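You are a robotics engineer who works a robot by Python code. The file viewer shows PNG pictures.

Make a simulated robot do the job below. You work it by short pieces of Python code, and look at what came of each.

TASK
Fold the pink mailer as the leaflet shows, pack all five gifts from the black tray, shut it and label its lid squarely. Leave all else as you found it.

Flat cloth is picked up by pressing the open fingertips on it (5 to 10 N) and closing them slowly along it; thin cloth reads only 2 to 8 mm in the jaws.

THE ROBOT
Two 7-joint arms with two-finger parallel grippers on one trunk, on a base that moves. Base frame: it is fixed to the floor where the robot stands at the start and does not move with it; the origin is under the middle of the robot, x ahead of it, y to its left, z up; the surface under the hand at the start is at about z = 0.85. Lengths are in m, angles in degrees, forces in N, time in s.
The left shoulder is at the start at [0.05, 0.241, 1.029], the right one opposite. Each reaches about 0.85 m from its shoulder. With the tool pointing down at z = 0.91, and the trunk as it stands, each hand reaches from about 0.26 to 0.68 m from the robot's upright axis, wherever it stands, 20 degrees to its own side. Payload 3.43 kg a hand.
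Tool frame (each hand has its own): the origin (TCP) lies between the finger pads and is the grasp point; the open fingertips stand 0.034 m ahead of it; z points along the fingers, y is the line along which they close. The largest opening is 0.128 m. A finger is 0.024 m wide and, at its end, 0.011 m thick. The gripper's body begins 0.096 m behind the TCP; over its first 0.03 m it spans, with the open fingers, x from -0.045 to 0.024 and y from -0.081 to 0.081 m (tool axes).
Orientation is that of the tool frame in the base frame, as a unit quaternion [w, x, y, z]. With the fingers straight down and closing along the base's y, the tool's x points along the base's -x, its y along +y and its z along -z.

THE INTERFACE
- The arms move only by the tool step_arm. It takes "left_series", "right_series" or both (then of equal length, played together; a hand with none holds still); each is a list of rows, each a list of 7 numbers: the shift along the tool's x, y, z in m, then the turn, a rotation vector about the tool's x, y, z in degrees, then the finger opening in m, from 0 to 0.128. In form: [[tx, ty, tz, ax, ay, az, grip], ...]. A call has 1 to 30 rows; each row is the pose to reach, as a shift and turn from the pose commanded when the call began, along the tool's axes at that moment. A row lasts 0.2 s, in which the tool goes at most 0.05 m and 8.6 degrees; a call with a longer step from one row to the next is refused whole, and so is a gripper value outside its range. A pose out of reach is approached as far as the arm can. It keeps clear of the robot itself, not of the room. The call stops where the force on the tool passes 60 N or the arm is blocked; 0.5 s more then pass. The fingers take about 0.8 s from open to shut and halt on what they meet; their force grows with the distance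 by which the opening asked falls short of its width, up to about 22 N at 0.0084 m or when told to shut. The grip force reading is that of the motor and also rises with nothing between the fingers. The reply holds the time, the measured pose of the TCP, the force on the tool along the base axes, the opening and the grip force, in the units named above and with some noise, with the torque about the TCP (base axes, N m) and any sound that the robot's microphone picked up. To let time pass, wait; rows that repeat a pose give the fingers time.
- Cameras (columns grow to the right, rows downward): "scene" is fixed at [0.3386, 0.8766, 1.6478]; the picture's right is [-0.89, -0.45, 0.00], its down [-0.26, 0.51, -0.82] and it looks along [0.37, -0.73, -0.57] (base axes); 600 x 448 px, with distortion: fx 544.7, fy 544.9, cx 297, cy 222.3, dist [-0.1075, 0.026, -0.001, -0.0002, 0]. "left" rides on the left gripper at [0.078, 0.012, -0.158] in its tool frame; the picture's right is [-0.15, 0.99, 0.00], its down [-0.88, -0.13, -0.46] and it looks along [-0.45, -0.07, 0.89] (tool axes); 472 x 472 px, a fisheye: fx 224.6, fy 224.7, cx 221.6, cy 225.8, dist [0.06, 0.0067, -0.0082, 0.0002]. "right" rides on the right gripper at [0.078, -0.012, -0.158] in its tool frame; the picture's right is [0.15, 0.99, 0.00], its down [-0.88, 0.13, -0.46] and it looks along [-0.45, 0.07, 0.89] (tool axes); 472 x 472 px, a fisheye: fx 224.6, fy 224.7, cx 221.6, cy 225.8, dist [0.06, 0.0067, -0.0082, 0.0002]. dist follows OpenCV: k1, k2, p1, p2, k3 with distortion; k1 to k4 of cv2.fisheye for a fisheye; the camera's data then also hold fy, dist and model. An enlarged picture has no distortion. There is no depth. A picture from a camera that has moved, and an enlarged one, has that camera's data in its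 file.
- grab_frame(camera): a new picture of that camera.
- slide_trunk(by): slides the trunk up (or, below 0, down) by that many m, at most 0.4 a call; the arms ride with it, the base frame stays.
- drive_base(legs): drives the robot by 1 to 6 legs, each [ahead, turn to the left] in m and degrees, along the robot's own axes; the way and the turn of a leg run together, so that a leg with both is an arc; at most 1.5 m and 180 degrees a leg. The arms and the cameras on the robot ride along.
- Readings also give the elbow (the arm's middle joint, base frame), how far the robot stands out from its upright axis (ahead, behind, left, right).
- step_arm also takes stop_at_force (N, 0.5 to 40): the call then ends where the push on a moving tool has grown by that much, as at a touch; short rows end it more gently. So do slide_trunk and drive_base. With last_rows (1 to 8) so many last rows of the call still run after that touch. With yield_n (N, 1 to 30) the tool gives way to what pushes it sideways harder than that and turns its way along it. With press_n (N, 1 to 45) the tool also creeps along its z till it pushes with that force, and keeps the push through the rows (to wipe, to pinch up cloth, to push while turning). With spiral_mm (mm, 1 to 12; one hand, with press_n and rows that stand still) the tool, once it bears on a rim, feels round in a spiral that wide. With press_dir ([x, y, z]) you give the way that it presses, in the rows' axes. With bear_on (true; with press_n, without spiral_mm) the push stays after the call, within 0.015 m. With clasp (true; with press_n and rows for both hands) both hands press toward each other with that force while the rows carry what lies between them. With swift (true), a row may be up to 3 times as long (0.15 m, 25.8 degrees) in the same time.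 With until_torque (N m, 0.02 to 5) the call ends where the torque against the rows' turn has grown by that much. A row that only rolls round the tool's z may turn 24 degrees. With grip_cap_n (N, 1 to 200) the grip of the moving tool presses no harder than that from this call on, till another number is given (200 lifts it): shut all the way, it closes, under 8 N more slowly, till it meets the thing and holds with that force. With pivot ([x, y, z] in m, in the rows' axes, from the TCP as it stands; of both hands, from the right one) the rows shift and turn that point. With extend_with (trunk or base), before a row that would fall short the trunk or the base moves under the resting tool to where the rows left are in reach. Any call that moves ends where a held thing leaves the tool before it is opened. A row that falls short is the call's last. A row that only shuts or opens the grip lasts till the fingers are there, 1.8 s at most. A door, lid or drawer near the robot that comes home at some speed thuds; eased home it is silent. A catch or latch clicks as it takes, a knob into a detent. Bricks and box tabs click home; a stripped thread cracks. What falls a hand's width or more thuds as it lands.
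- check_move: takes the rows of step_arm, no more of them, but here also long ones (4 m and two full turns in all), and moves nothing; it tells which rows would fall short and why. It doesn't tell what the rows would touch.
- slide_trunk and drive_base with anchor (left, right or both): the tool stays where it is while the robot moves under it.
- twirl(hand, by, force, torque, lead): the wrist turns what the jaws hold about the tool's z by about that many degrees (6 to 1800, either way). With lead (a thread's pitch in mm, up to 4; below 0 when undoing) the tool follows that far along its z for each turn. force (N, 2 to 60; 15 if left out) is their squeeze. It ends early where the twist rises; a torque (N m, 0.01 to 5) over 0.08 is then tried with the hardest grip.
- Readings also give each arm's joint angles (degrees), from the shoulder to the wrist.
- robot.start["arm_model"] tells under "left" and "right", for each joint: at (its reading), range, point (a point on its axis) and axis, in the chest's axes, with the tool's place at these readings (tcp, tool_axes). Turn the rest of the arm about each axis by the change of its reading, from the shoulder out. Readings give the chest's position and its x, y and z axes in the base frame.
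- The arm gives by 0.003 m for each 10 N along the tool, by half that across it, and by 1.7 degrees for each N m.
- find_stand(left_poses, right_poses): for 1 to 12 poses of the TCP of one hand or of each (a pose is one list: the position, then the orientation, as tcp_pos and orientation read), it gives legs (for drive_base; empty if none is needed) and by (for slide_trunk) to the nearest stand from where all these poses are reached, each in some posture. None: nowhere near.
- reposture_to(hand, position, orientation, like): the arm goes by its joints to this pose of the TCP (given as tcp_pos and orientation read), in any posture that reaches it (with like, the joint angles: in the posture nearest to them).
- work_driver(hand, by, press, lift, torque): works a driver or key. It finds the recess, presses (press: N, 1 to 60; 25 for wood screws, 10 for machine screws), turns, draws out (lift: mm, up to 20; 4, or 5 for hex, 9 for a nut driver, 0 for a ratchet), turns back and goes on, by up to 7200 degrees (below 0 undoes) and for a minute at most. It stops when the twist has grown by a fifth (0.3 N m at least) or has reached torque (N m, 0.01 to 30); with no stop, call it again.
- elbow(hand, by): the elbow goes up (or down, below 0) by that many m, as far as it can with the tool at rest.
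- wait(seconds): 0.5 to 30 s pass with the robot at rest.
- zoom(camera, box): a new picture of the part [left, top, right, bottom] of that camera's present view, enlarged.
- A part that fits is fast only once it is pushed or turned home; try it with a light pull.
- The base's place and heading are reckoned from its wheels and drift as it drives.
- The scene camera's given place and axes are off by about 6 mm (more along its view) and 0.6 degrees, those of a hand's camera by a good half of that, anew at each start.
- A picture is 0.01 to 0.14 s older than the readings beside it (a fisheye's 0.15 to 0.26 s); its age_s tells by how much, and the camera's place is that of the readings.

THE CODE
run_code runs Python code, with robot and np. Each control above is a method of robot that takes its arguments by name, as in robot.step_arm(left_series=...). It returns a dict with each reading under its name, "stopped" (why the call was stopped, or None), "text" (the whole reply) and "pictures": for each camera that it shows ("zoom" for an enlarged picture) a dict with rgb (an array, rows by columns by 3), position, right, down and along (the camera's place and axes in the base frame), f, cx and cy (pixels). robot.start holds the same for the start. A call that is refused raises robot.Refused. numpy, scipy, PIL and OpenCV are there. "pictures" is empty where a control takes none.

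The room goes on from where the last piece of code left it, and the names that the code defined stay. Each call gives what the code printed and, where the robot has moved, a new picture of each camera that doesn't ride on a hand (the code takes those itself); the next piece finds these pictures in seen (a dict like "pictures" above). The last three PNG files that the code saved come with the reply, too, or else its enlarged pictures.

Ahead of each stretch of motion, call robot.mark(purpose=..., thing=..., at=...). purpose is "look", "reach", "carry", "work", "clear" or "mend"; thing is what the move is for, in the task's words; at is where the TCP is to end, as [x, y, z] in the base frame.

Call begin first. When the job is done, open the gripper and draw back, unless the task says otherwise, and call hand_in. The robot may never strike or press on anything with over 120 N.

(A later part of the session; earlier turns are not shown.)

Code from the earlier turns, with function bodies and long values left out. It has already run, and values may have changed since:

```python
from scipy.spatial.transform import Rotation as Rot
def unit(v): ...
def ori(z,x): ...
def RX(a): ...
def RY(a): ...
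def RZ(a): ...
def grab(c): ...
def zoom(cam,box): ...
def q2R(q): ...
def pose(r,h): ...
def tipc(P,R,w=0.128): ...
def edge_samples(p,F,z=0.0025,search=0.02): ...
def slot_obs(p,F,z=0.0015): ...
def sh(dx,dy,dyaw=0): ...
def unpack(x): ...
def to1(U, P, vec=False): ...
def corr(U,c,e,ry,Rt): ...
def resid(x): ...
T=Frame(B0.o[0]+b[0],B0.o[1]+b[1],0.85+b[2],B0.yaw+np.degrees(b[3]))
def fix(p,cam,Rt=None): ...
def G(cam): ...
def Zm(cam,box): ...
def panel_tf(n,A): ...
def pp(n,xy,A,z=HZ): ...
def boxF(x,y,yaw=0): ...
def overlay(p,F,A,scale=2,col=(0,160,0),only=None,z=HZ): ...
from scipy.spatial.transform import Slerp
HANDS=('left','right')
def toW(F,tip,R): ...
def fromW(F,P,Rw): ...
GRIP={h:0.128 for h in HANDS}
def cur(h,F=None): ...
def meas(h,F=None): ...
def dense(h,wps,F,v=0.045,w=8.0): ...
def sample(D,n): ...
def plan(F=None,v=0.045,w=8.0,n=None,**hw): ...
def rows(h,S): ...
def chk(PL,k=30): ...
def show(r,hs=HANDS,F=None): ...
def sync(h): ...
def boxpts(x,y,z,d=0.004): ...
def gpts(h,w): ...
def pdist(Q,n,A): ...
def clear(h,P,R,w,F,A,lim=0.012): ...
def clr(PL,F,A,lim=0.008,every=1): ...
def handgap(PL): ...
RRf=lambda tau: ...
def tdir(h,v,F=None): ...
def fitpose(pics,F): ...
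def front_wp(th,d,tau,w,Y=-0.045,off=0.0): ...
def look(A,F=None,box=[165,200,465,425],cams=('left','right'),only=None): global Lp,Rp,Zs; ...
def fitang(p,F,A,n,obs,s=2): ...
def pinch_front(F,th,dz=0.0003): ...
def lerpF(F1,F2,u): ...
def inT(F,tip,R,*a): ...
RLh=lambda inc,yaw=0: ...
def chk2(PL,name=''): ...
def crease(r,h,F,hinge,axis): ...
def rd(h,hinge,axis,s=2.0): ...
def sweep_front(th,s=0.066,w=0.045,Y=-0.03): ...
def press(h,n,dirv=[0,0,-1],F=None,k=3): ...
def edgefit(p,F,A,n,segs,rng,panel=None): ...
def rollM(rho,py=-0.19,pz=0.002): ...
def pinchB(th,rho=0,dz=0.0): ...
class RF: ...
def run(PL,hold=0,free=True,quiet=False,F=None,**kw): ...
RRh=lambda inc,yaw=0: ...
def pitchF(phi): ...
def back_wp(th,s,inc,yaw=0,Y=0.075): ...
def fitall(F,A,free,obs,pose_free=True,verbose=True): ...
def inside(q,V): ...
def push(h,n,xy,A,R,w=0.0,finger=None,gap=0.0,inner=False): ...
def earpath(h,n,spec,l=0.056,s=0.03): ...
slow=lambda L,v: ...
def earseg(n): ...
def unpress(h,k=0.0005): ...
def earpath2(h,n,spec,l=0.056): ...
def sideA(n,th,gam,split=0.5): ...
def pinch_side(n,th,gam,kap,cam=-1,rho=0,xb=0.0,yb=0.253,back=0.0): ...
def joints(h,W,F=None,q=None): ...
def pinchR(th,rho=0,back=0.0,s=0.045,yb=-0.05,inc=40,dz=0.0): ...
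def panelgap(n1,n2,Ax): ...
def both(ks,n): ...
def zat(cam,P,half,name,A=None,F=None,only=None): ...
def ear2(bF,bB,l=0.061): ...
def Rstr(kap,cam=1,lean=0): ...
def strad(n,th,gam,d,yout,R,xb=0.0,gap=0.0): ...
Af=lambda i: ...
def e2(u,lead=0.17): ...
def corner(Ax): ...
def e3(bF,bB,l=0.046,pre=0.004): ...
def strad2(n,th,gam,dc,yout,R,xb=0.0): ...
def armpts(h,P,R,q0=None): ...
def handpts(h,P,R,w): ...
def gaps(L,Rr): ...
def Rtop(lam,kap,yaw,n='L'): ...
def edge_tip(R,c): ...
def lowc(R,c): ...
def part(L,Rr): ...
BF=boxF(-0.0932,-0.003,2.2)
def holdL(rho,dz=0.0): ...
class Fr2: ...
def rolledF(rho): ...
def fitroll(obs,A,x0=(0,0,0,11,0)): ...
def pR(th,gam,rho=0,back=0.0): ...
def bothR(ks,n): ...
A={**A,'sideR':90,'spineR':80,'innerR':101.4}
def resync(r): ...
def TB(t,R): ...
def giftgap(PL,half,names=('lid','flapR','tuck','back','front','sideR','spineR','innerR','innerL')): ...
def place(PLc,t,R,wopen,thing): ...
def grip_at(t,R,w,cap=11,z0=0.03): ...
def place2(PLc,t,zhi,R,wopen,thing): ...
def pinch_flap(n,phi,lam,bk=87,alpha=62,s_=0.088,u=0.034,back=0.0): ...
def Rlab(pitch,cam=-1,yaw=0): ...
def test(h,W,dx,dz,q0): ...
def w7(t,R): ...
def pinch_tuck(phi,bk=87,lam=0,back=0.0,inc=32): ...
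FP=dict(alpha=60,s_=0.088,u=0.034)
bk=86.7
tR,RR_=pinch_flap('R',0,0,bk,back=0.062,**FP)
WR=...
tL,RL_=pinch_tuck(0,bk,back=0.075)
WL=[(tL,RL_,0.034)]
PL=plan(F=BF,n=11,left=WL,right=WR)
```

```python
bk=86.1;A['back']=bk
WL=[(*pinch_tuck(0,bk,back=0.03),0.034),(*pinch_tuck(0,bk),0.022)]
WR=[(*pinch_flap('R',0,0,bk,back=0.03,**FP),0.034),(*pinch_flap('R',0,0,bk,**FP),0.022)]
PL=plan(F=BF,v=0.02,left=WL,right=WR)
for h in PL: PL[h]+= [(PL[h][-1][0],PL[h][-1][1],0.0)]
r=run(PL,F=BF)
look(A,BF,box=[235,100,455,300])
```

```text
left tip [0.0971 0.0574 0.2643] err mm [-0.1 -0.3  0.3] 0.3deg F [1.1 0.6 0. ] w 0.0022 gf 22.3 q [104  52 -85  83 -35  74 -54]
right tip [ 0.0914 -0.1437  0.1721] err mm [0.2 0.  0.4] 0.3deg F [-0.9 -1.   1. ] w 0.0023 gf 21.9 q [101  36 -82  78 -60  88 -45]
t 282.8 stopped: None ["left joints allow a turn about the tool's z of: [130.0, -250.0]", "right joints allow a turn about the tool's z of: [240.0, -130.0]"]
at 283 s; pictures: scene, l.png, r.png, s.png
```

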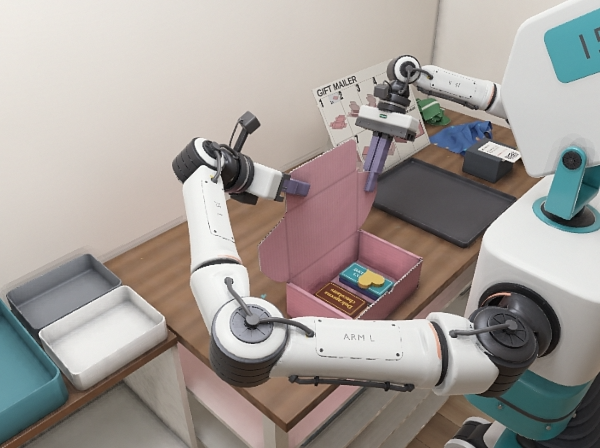

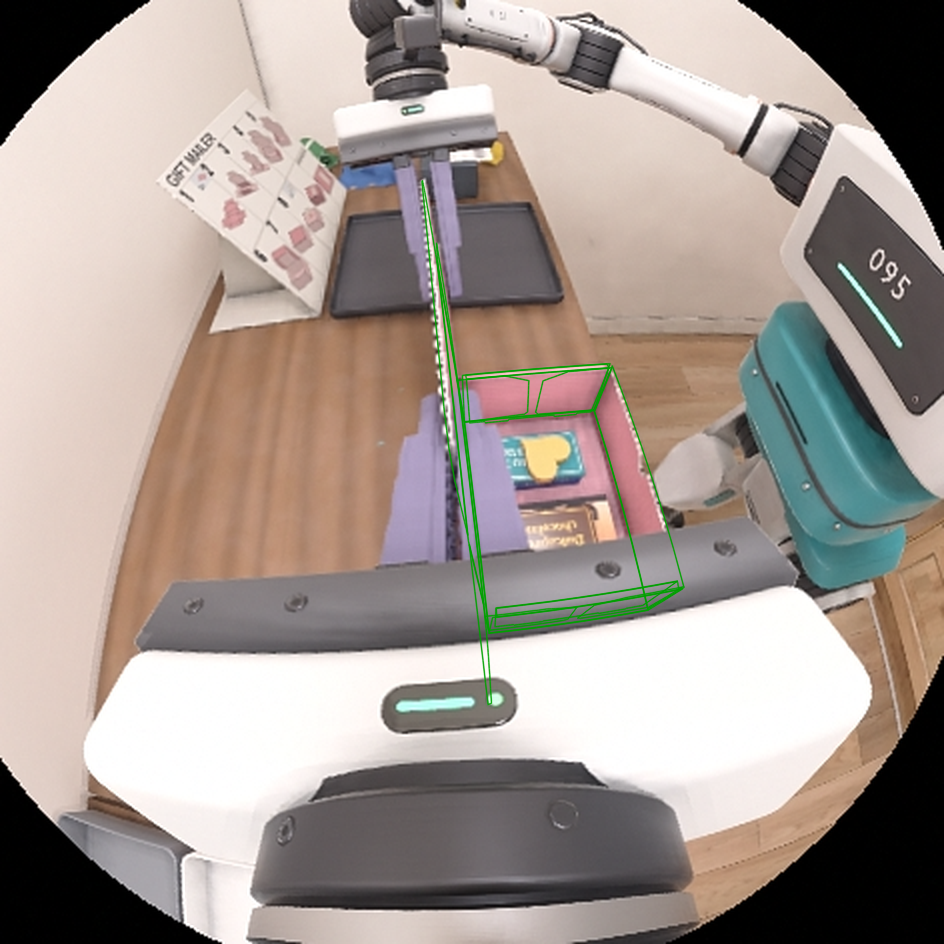

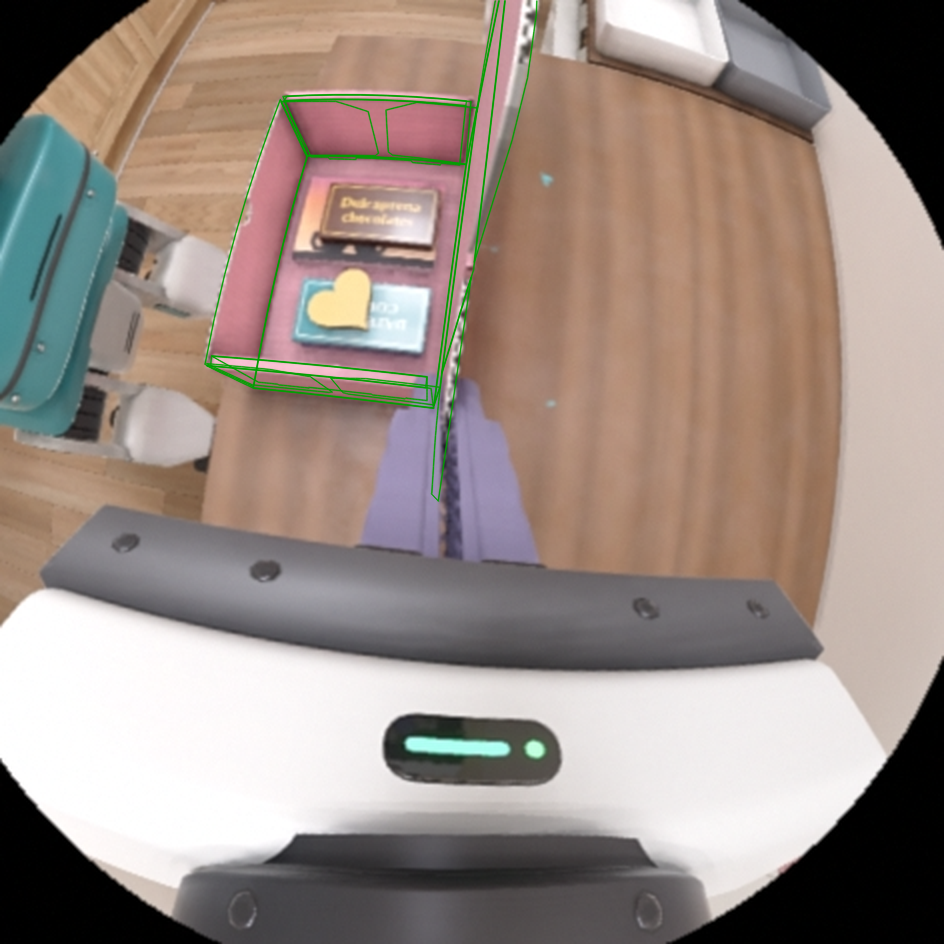

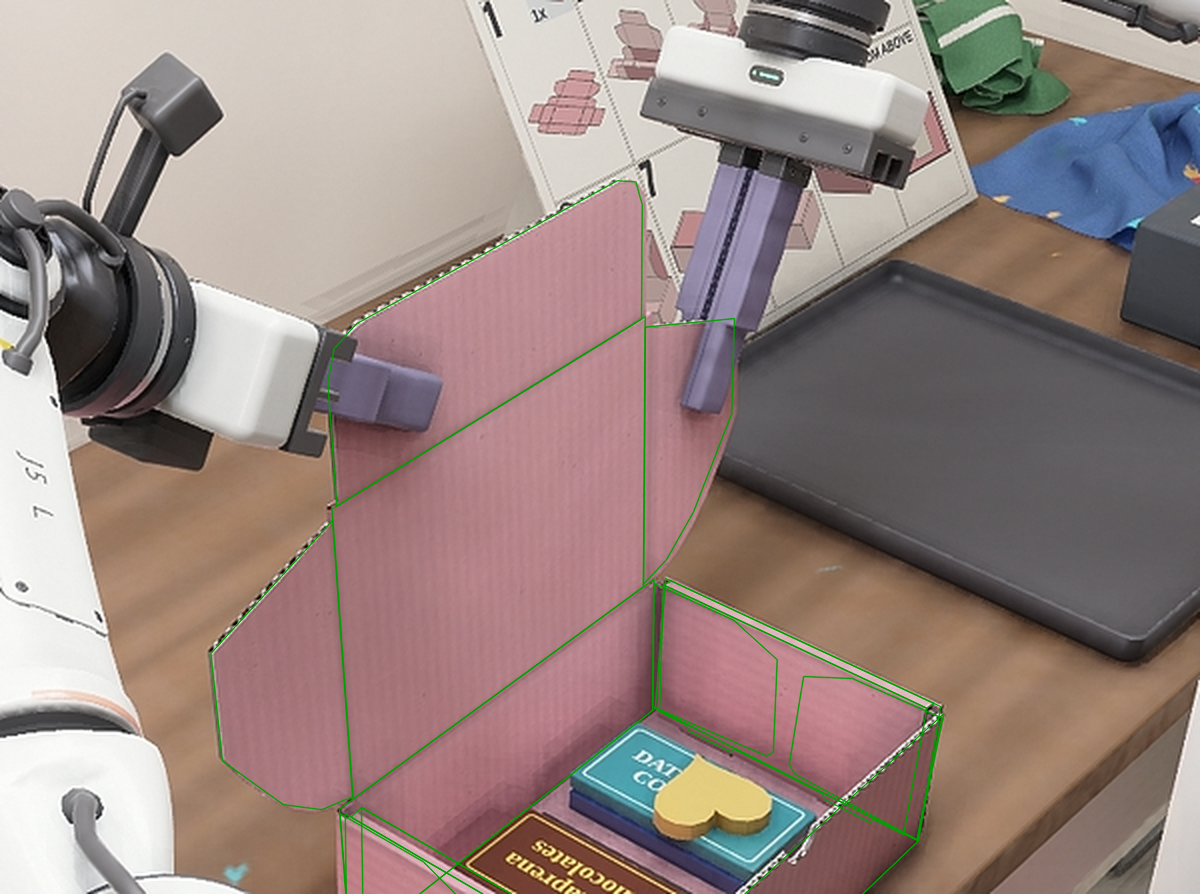

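```python
WL=[(*pinch_tuck(p,bk),0.0) for p in range(5,111,5)]
PL=plan(F=BF,w=6.0,left=WL)
N=len(PL['left'])
clr(PL,BF,lambda i:dict(A,tuck=110*(i+1)/N),0.012)
chk2(PL);handgap(PL)
```

```text
left 0 ['f+-tuck -1', 'f--tuck -1']
left 1 ['f+-tuck -1', 'f--tuck -1']
left 2 ['f+-tuck -1', 'f--tuck -1']
left 3 ['f+-tuck -1', 'f--tuck -1']
left 4 ['f+-tuck -1', 'f--tuck -1']
left 5 ['f+-tuck -1', 'f--tuck -1']
left 6 ['f+-tuck -1', 'f--tuck -1']
left 7 ['f+-tuck -1', 'f--tuck -1']
left 8 ['f+-tuck -1', 'f--tuck -1']
left 9 ['f+-tuck -1', 'f--tuck -1']
left 10 ['f+-tuck -1', 'f--tuck -1']
left 11 ['f+-tuck -1', 'f--tuck -1']
left 12 ['f+-tuck -1', 'f--tuck -1']
left 13 ['f+-tuck -1', 'f--tuck -1']
left 14 ['f+-tuck -1', 'f--tuck -1']
left 15 ['f+-tuck -1', 'f--tuck -1']
left 16 ['f+-tuck -1', 'f--tuck -1']
left 17 ['f+-tuck -1', 'f--tuck -1']
left 18 ['f+-tuck -1', 'f--tuck -1']
 19 ['every row is in reach']
hand gap mm [208 207 207 206 205 204 203 202 201 199 198 197 196 195 193 192 191 190 189]
at 283 s; pictures: scene
```

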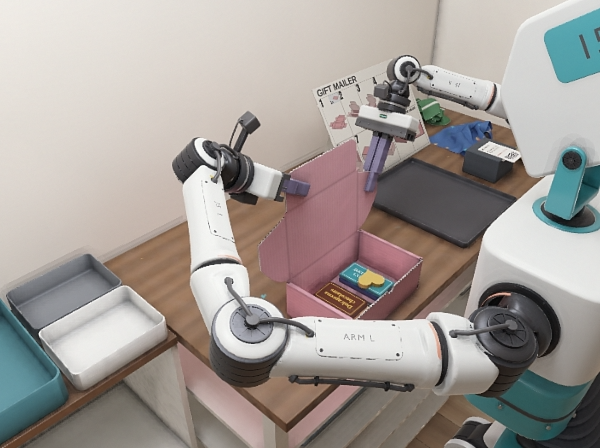

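```python
robot.mark(purpose='work',thing="pink mailer's tuck flap",at=[float(x) for x in toW(BF,*pinch_tuck(110,bk))[0]])
PL=plan(F=BF,w=5.6,left=[(*pinch_tuck(p,bk),0.0) for p in range(5,56,5)])
r=run(PL,F=BF,free=False)
print(r['left_torque'] if 'left_torque' in r else [k for k in r])
look(dict(A,tuck=55),BF,box=[235,100,455,300])
```

```text
left tip [0.0717 0.058  0.2535] err mm [-1.1 -0.   0.6] 0.2deg F [ 0.3 -1.9  3.3] w 0.0022 gf 22.5 q [ 94  75 -79 122 -58  34 -80]
right tip [ 0.0916 -0.1434  0.1723] err mm [0.4 0.4 0.7] 0.5deg F [-0.6  1.9 -0.4] w 0.0022 gf 21.6 q [101  37 -82  79 -60  88 -45]
t 285.2 stopped: None ["left joints allow a turn about the tool's z of: [90.0, -290.0]"]
[0.12, 0.09, -0.03]
at 285 s; pictures: scene, l.png, r.png, s.png
```

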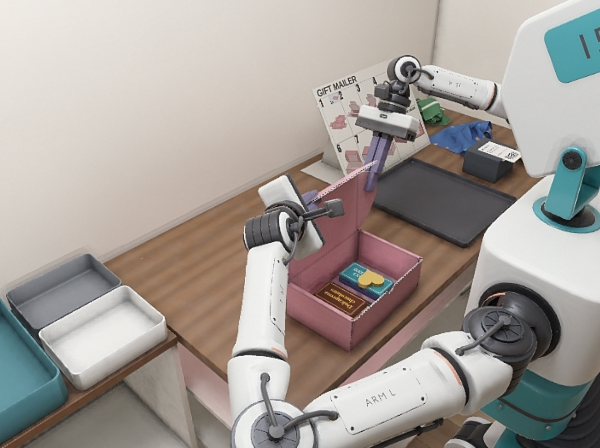

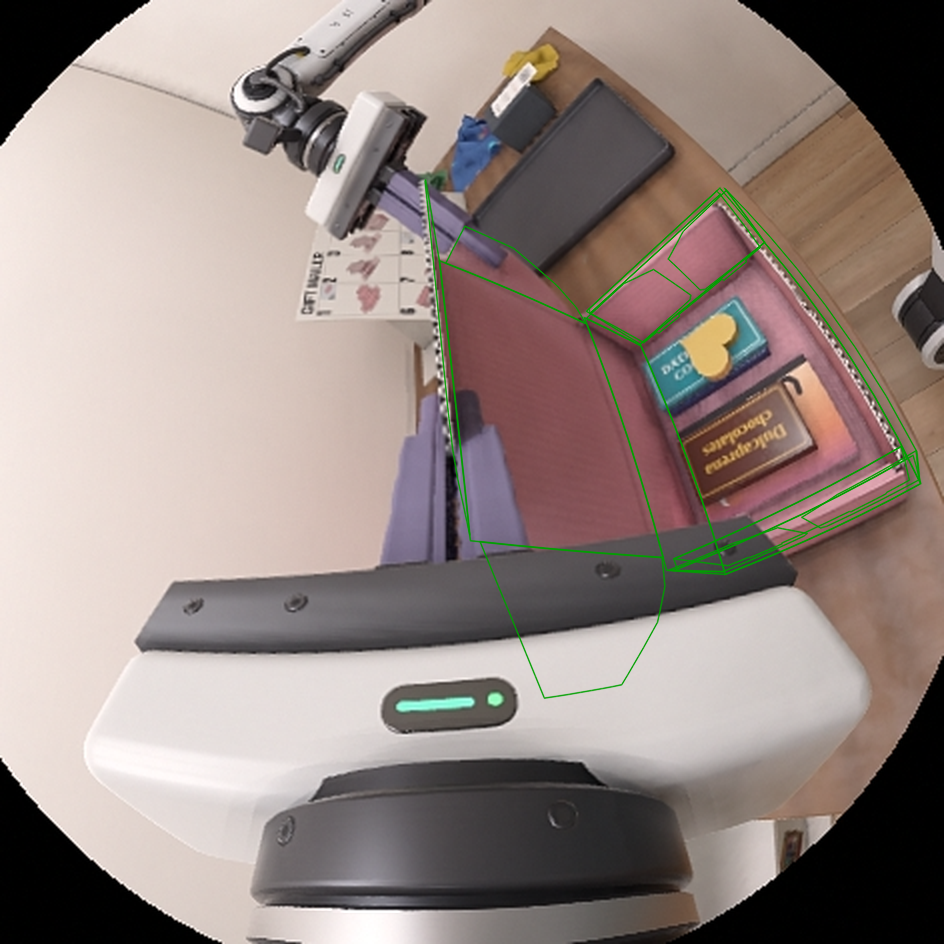

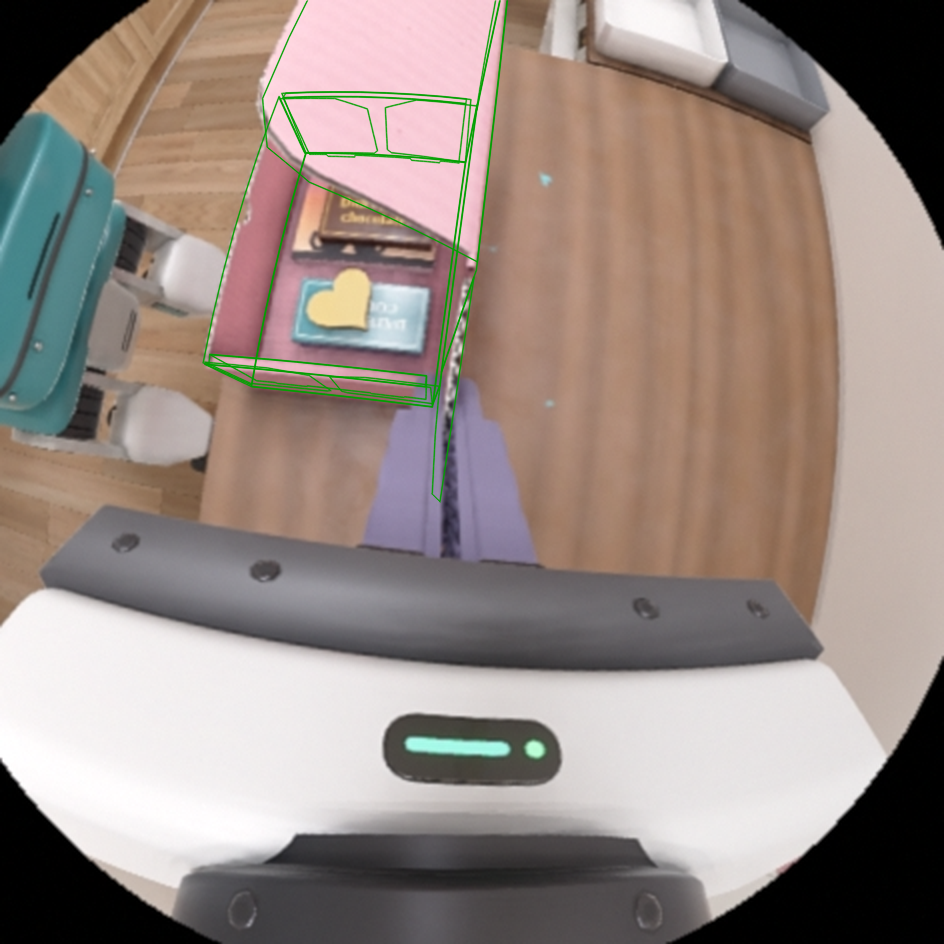

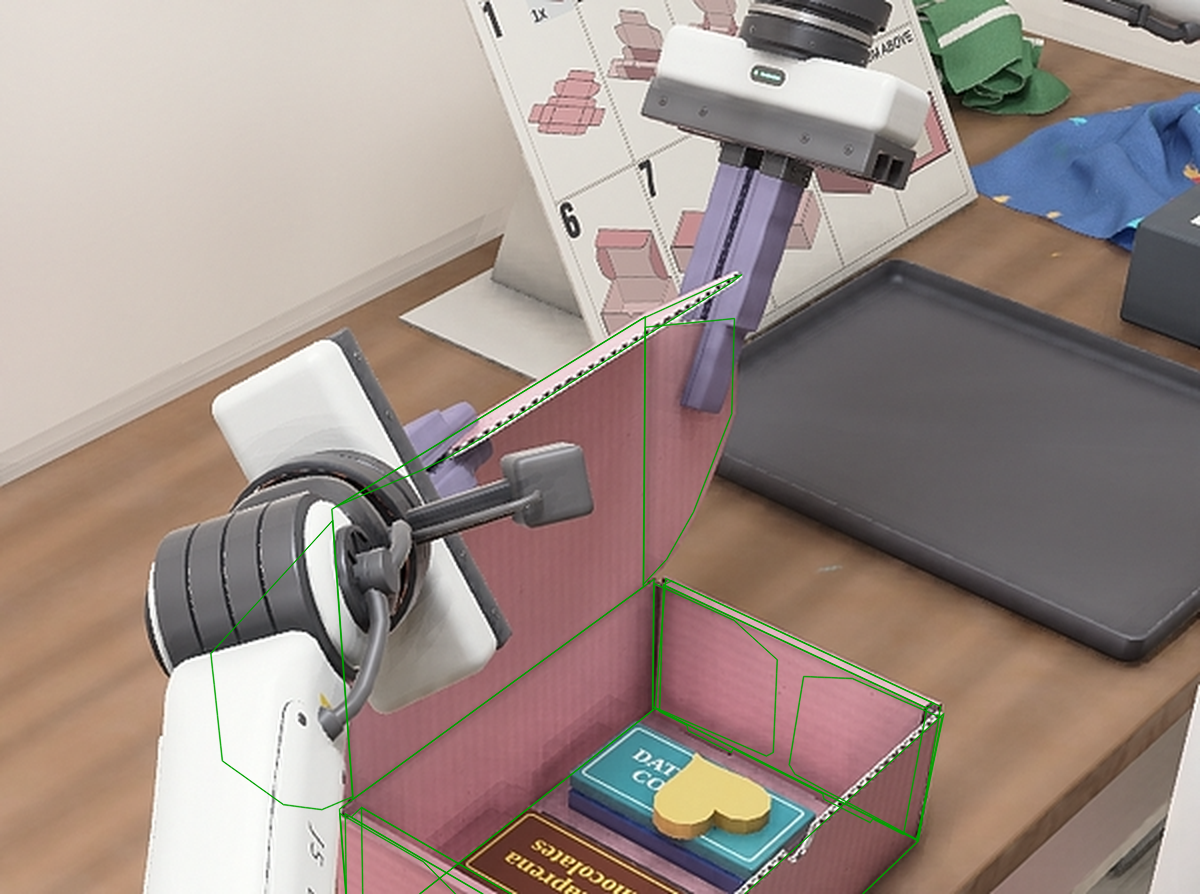

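```python
PL=plan(F=BF,w=5.6,left=[(*pinch_tuck(p,bk),0.0) for p in range(60,111,5)])
r=run(PL,F=BF,free=False)
print(r['left_torque'],T.l(np.array(r['left_elbow'])))
look(dict(A,tuck=110),BF,box=[235,100,455,300])
```

```text
left tip [0.0669 0.0589 0.2289] err mm [-0.7  0.9  2.2] 0.6deg F [ 1.3 -1.3  5.1] w 0.0022 gf 21.6 q [  10   62  -16  128  -42   16 -174]
right tip [ 0.0916 -0.1435  0.1722] err mm [0.4 0.3 0.6] 0.5deg F [-0.7  0.8  0.1] w 0.0025 gf 22.0 q [101  37 -82  79 -60  88 -45]
t 287.5 stopped: None ["left joints allow a turn about the tool's z of: [20.0, -360.0]"]
[0.08, -0.03, -0.02] [-0.4077  0.4642  0.1288]
at 287 s; pictures: scene, l.png, r.png, s.png
```

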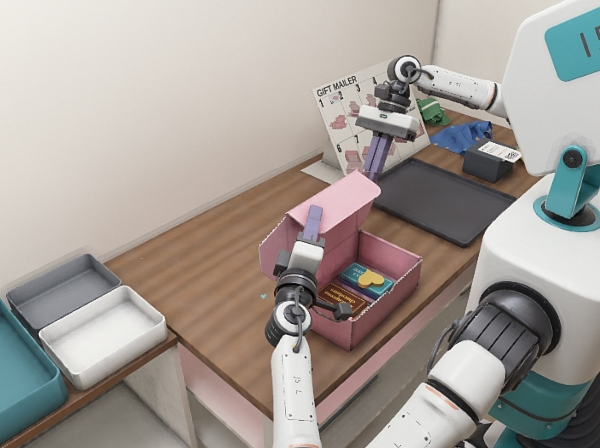

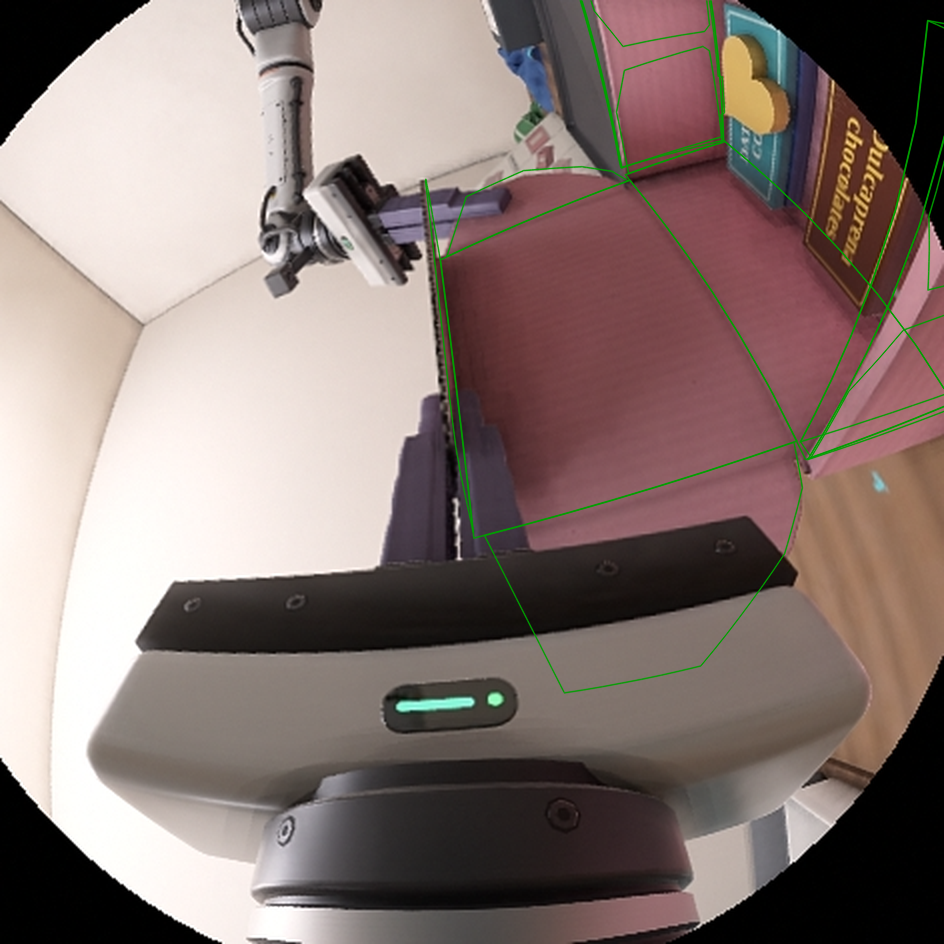

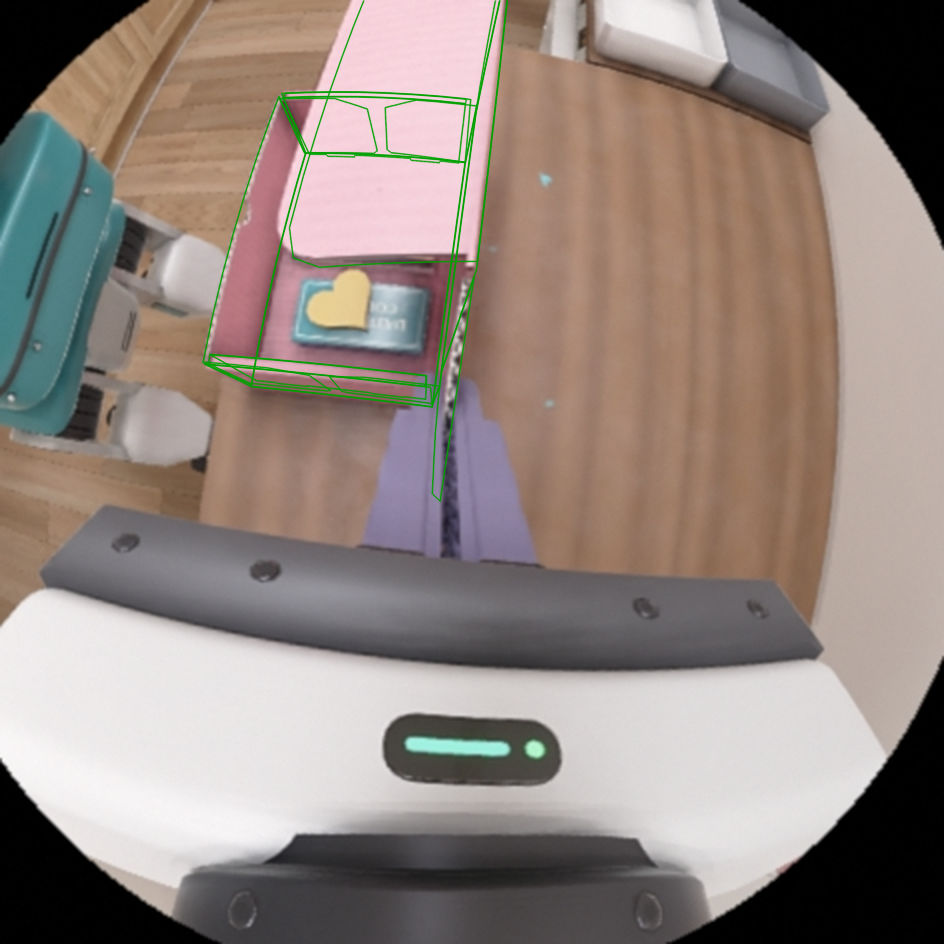

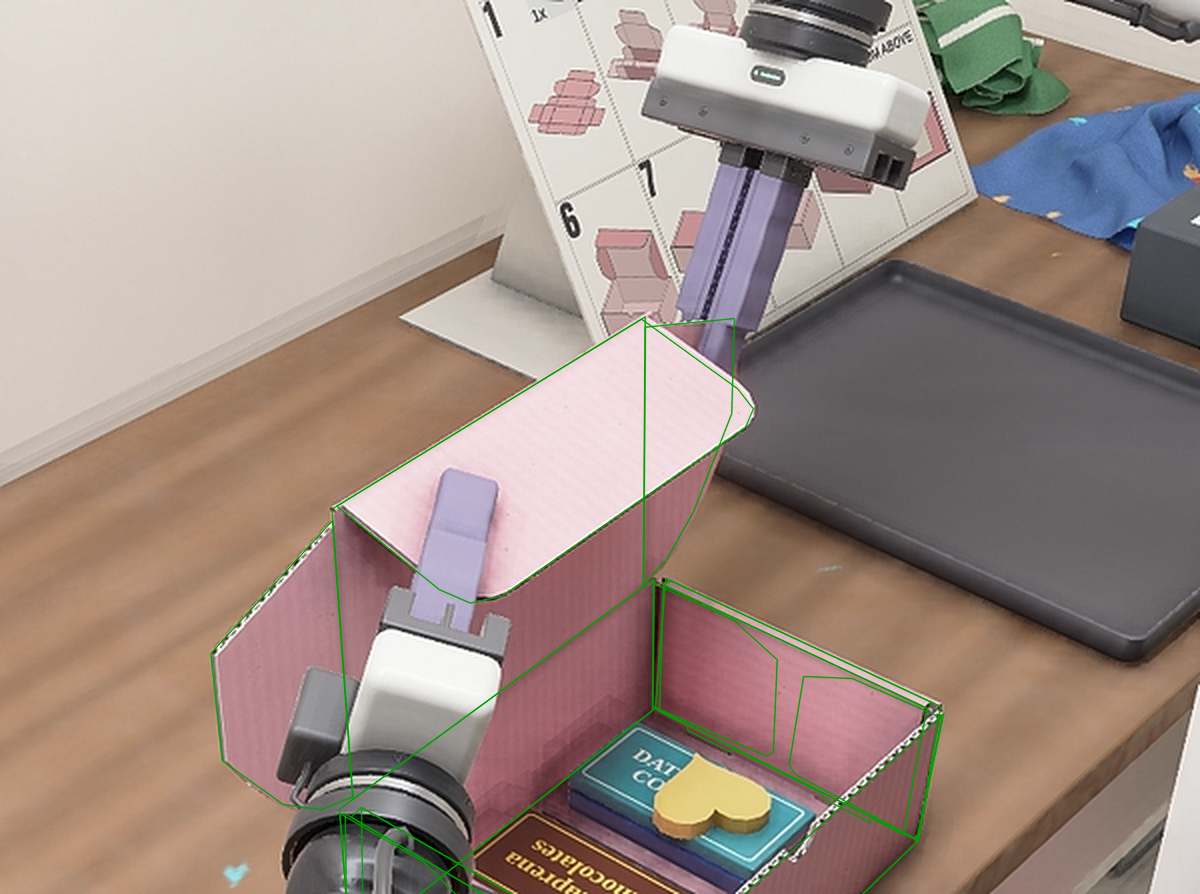

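```python
A['tuck']=50
t55,R55=pinch_tuck(54,bk,back=0.075)
tFL,RFL=pinch_flap('L',0,0,bk,back=0.062,**FP)
W1=[(*pinch_tuck(p,bk),0.0) for p in list(range(105,59,-5))]+[(*pinch_tuck(54,bk),0.0)]
W2=[(*pinch_tuck(52,bk),0.03),(*pinch_tuck(52,bk,back=0.02),0.03,0.02),(*pinch_tuck(52,bk,back=0.08),0.034),(np.array([0.07,0.17,0.262]),Slerp([0,1],Rot.from_matrix([R55,RFL]))(0.6).as_matrix(),0.034),(tFL,RFL,0.034)]
PL=plan(F=BF,w=7.5,left=W1+W2)
chk2(PL)
N=len(PL['left'])
for i,S in enumerate(PL['left']):
    if i>7: print(i,np.round(fromW(BF,S[0],S[1])[0],3),round(S[2],3),clear('left',*S,BF,A,0.012))
_=joints('left',W1[::3]+W2+[pinch_flap('L',p,0,bk,**FP) for p in (0,30,60,95)])
```

```text
19 ['every row is in reach']
8 [0.071 0.064 0.257] 0.03 ['f--tuck 11']
9 [0.06  0.088 0.266] 0.031 ['f--tuck 12']
10 [0.043 0.125 0.282] 0.034 []
11 [0.049 0.135 0.278] 0.034 []
12 [0.055 0.144 0.273] 0.034 []
13 [0.061 0.154 0.269] 0.034 []
14 [0.066 0.163 0.265] 0.034 []
15 [0.072 0.17  0.259] 0.034 []
16 [0.08  0.172 0.247] 0.034 []
17 [0.087 0.173 0.235] 0.034 []
18 [0.095 0.175 0.224] 0.034 []
  q [   7   38    2  129  -84   41 -135] err 0.000 0.0 elbow [-0.4   0.38  0.03] wrist [-0.18  0.28  0.2 ]
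  q [  15   53   -4  131  -87   37 -107] err 0.000 0.0 elbow [-0.39  0.44  0.09] wrist [-0.18  0.28  0.25]
  q [ 29  63 -14 129 -84  39 -87] err 0.000 0.0 elbow [-0.37  0.47  0.15] wrist [-0.17  0.28  0.29]
  q [ 47  65 -26 124 -77  47 -74] err 0.000 0.0 elbow [-0.34  0.47  0.19] wrist [-0.15  0.28  0.33]
  q [ 57  65 -35 120 -72  51 -69] err 0.000 0.0 elbow [-0.33  0.47  0.21] wrist [-0.14  0.28  0.35]
  q [ 58  70 -35 120 -66  50 -72] err 0.000 0.0 elbow [-0.35  0.48  0.22] wrist [-0.15  0.3   0.36]
  q [ 52  82 -27 120 -50  51 -83] err 0.000 0.0 elbow [-0.4   0.5   0.25] wrist [-0.17  0.35  0.38]
  q [102  67 -70  96 -56  84 -59] err 0.000 0.0 elbow [-0.32  0.47  0.31] wrist [-0.09  0.34  0.46]
  q [114  50 -93  74 -51  96 -55] err 0.000 0.0 elbow [-0.26  0.42  0.36] wrist [0.01 0.31 0.46]
  q [106  51 -90  83 -55  89 -51] err 0.000 0.0 elbow [-0.25  0.42  0.33] wrist [0.   0.28 0.4 ]
  q [105  60 -83 105 -69  80  -9] err 0.000 0.0 elbow [-0.29  0.45  0.32] wrist [-0.08  0.25  0.41]
  q [111  58 -86 119 -83  81  36] err 0.000 0.0 elbow [-0.28  0.44  0.34] wrist [-0.14  0.19  0.41]
  q [123  41 -98 119 -88  88  84] err 0.000 0.0 elbow [-0.24  0.38  0.4 ] wrist [-0.16  0.09  0.42]
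at 287 s; pictures: scene
```

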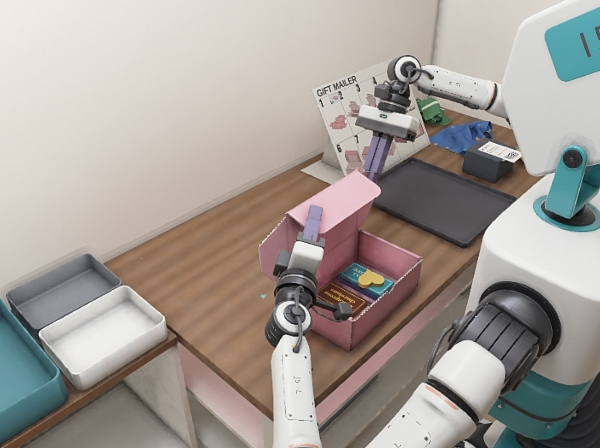

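```python
robot.mark(purpose='clear',thing="pink mailer's tuck flap",at=[float(x) for x in toW(BF,*pinch_tuck(52,bk,back=0.08))[0]])
W1=[(*pinch_tuck(p,bk),0.0) for p in list(range(105,54,-5))]+[(*pinch_tuck(52,bk),0.0)]
PL=plan(F=BF,w=7.5,left=W1);PL['left'].append((*PL['left'][-1][:2],0.03))
r=run(PL,F=BF,free=False)
robot.mark(purpose='reach',thing="pink mailer's left lid flap",at=[float(x) for x in toW(BF,*pinch_flap('L',0,0,bk,**FP))[0]])
W2=[(*pinch_tuck(52,bk,back=0.02),0.03,0.02),(*pinch_tuck(52,bk,back=0.08),0.034),(np.array([0.07,0.17,0.262]),Slerp([0,1],Rot.from_matrix([R55,RFL]))(0.6).as_matrix(),0.034),(tFL,RFL,0.034)]
PL=plan(F=BF,w=7.5,left=W2)
r=run(PL,F=BF)
look(A,BF,box=[235,100,455,300])
```

```text
left tip [0.0726 0.0589 0.2548] err mm [-1.2  0.9  0.7] 0.3deg F [ 0.7 -0.  -0.1] w 0.0302 gf 0.1 q [ 70  71 -50 120 -66  44 -72]
right tip [ 0.0916 -0.1435  0.1721] err mm [0.4 0.2 0.5] 0.1deg F [-0.7 -0.1 -0.4] w 0.0022 gf 21.3 q [101  36 -82  78 -60  88 -45]
t 289.7 stopped: None ["left joints allow a turn about the tool's z of: [100.0, -250.0]"]
left tip [0.0945 0.1754 0.2229] err mm [-0.1  0.1 -0.6] 0.2deg F [-0.8  0.2 -0.1] w 0.0342 gf 0.1 q [ 94  47 -60  75 -67 108 -47]
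right tip [ 0.0918 -0.1436  0.1721] err mm [0.6 0.2 0.4] 0.3deg F [-0.1 -0.2  0.2] w 0.0022 gf 21.8 q [101  36 -82  78 -60  88 -45]
t 292.4 stopped: None ["left joints allow a turn about the tool's z of: [120.0, -230.0]"]
at 292 s; pictures: scene, l.png, r.png, s.png
```

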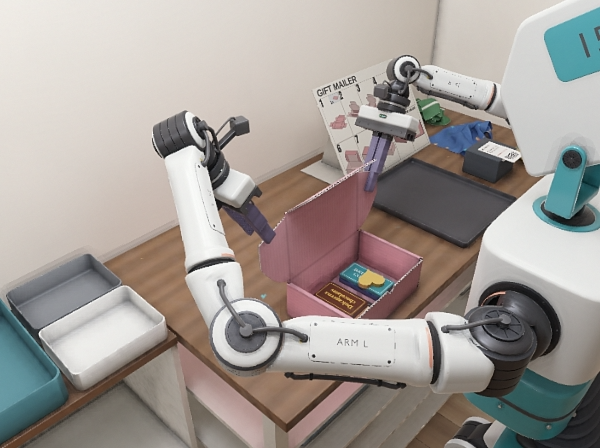

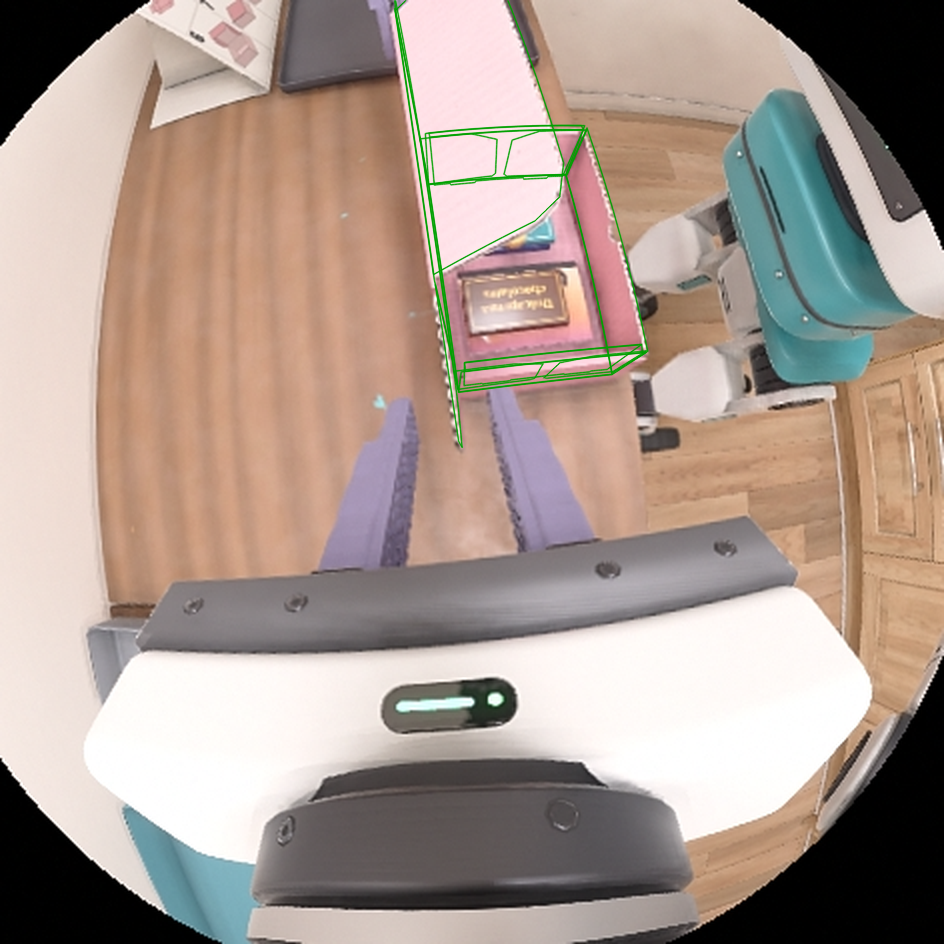

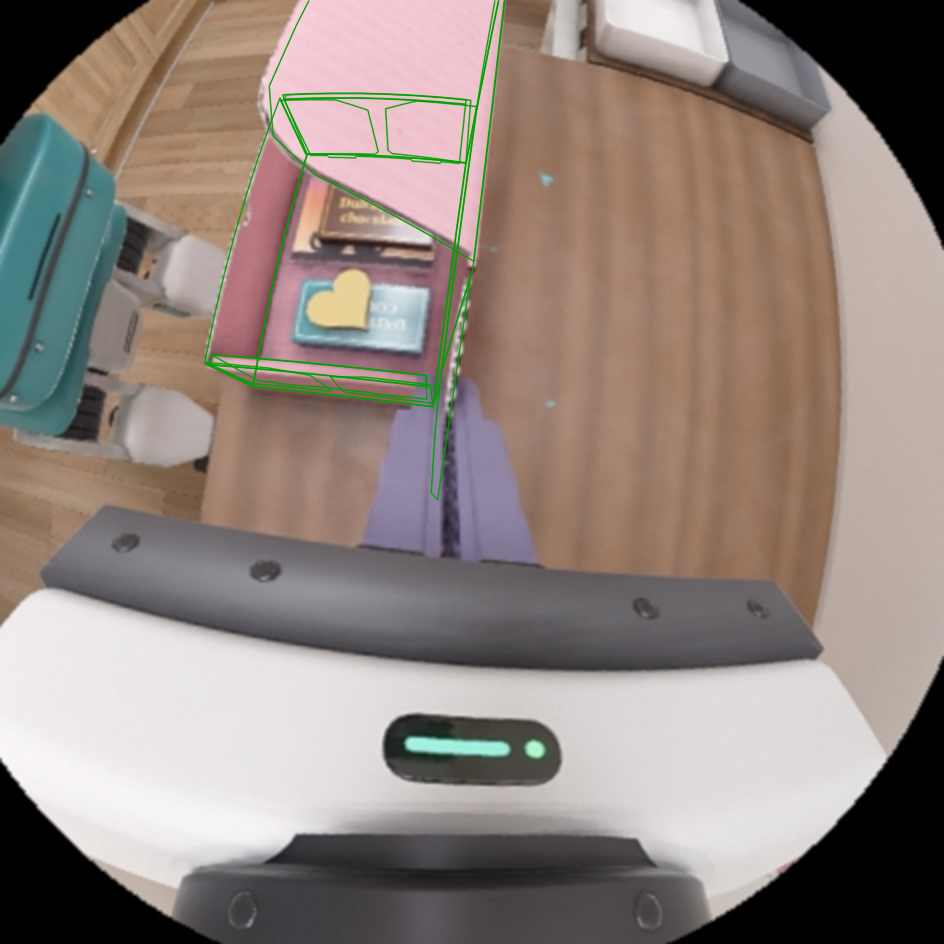

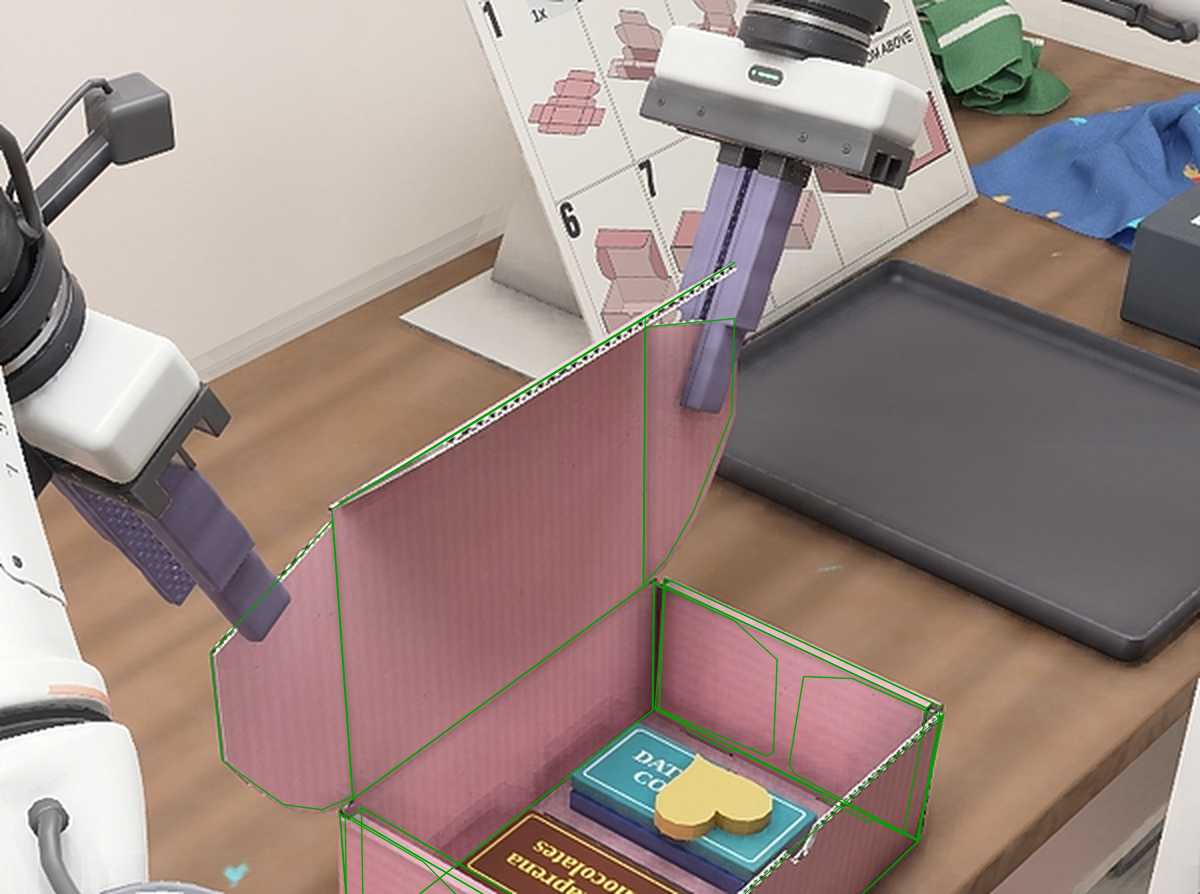

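```python
A['tuck']=52
PL=plan(F=BF,v=0.02,left=[(*pinch_flap('L',0,0,bk,back=0.03,**FP),0.034),(*pinch_flap('L',0,0,bk,**FP),0.022)])
PL['left'].append((*PL['left'][-1][:2],0.0))
r=run(PL,F=BF)
ph=list(range(5,96,5))
PL=plan(F=BF,w=6.0,left=[(*pinch_flap('L',p,0,bk,**FP),0.0) for p in ph],right=[(*pinch_flap('R',p,0,bk,**FP),0.0) for p in ph])
N=len(PL['left'])
for h in HANDS:
    for i in range(0,N,1):
        o=[x for x in clear(h,*PL[h][i],BF,dict(A,flapL=95*(i+1)/N,flapR=95*(i+1)/N),0.014) if 'flap' not in x]
        if o: print(h,i,o)
chk2(PL);handgap(PL)
print(gaps(PL['left'][-1],PL['right'][-1]))
```

```text
left tip [0.0907 0.1439 0.1708] err mm [-0.2 -0.1 -0. ] 0.3deg F [-1.3 -0.2  0. ] w 0.0021 gf 22.4 q [ 88  48 -61  83 -69 100 -45]
right tip [ 0.0917 -0.1437  0.1721] err mm [0.5 0.1 0.4] 0.3deg F [ 0.1 -0.1 -0.5] w 0.0022 gf 22.0 q [101  36 -82  78 -60  88 -45]
t 294.2 stopped: None ["left joints allow a turn about the tool's z of: [130.0, -220.0]"]
 16 ['every row is in reach']
hand gap mm [265 262 257 249 240 231 222 213 193 171 149 128 108  90  73  45]
{'hh': 45, 'ah': 99, 'aa': 91, 'ql': array([123,  41, -98, 119, -87,  88,  84]), 'qr': array([123,  23, -98, 109, -86,  84,  87]), 'e': (np.float64(0.0), np.float64(0.0))}
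at 294 s; pictures: scene
```

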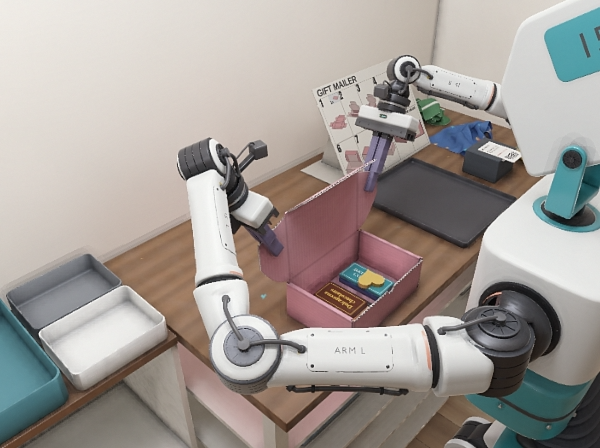

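```python
robot.mark(purpose='work',thing="pink mailer's two lid flaps",at=[float(x) for x in toW(BF,*pinch_flap('R',95,0,bk,**FP))[0]])
PL=plan(F=BF,w=5.5,left=[(*pinch_flap('L',p,0,bk,**FP),0.0) for p in ph],right=[(*pinch_flap('R',p,0,bk,**FP),0.0) for p in ph])
r=run(PL,F=BF,free=False)
print(r['left_torque'],r['right_torque'])
A.update(flapL=95,flapR=95)
look(A,BF,box=[235,125,455,355])
```

```text
left tip [0.057  0.1079 0.1738] err mm [-0.3  0.9  0.7] 0.6deg F [-0.1  5.5 -1.1] w 0.0021 gf 22.0 q [105  40 -78 119 -96 103  85]
right tip [ 0.0569 -0.1098  0.1747] err mm [-0.4 -2.8  1.6] 0.8deg F [-0.8 -5.9  1.1] w 0.0022 gf 22.1 q [122  24 -97 109 -87  86  88]
t 298.2 stopped: None ["left joints allow a turn about the tool's z of: [250.0, -90.0]", "right joints allow a turn about the tool's z of: [80.0, -260.0]"]
[0.09, 0.06, 0.14] [0.02, 0.0, -0.13]
at 298 s; pictures: scene, l.png, r.png, s.png
```

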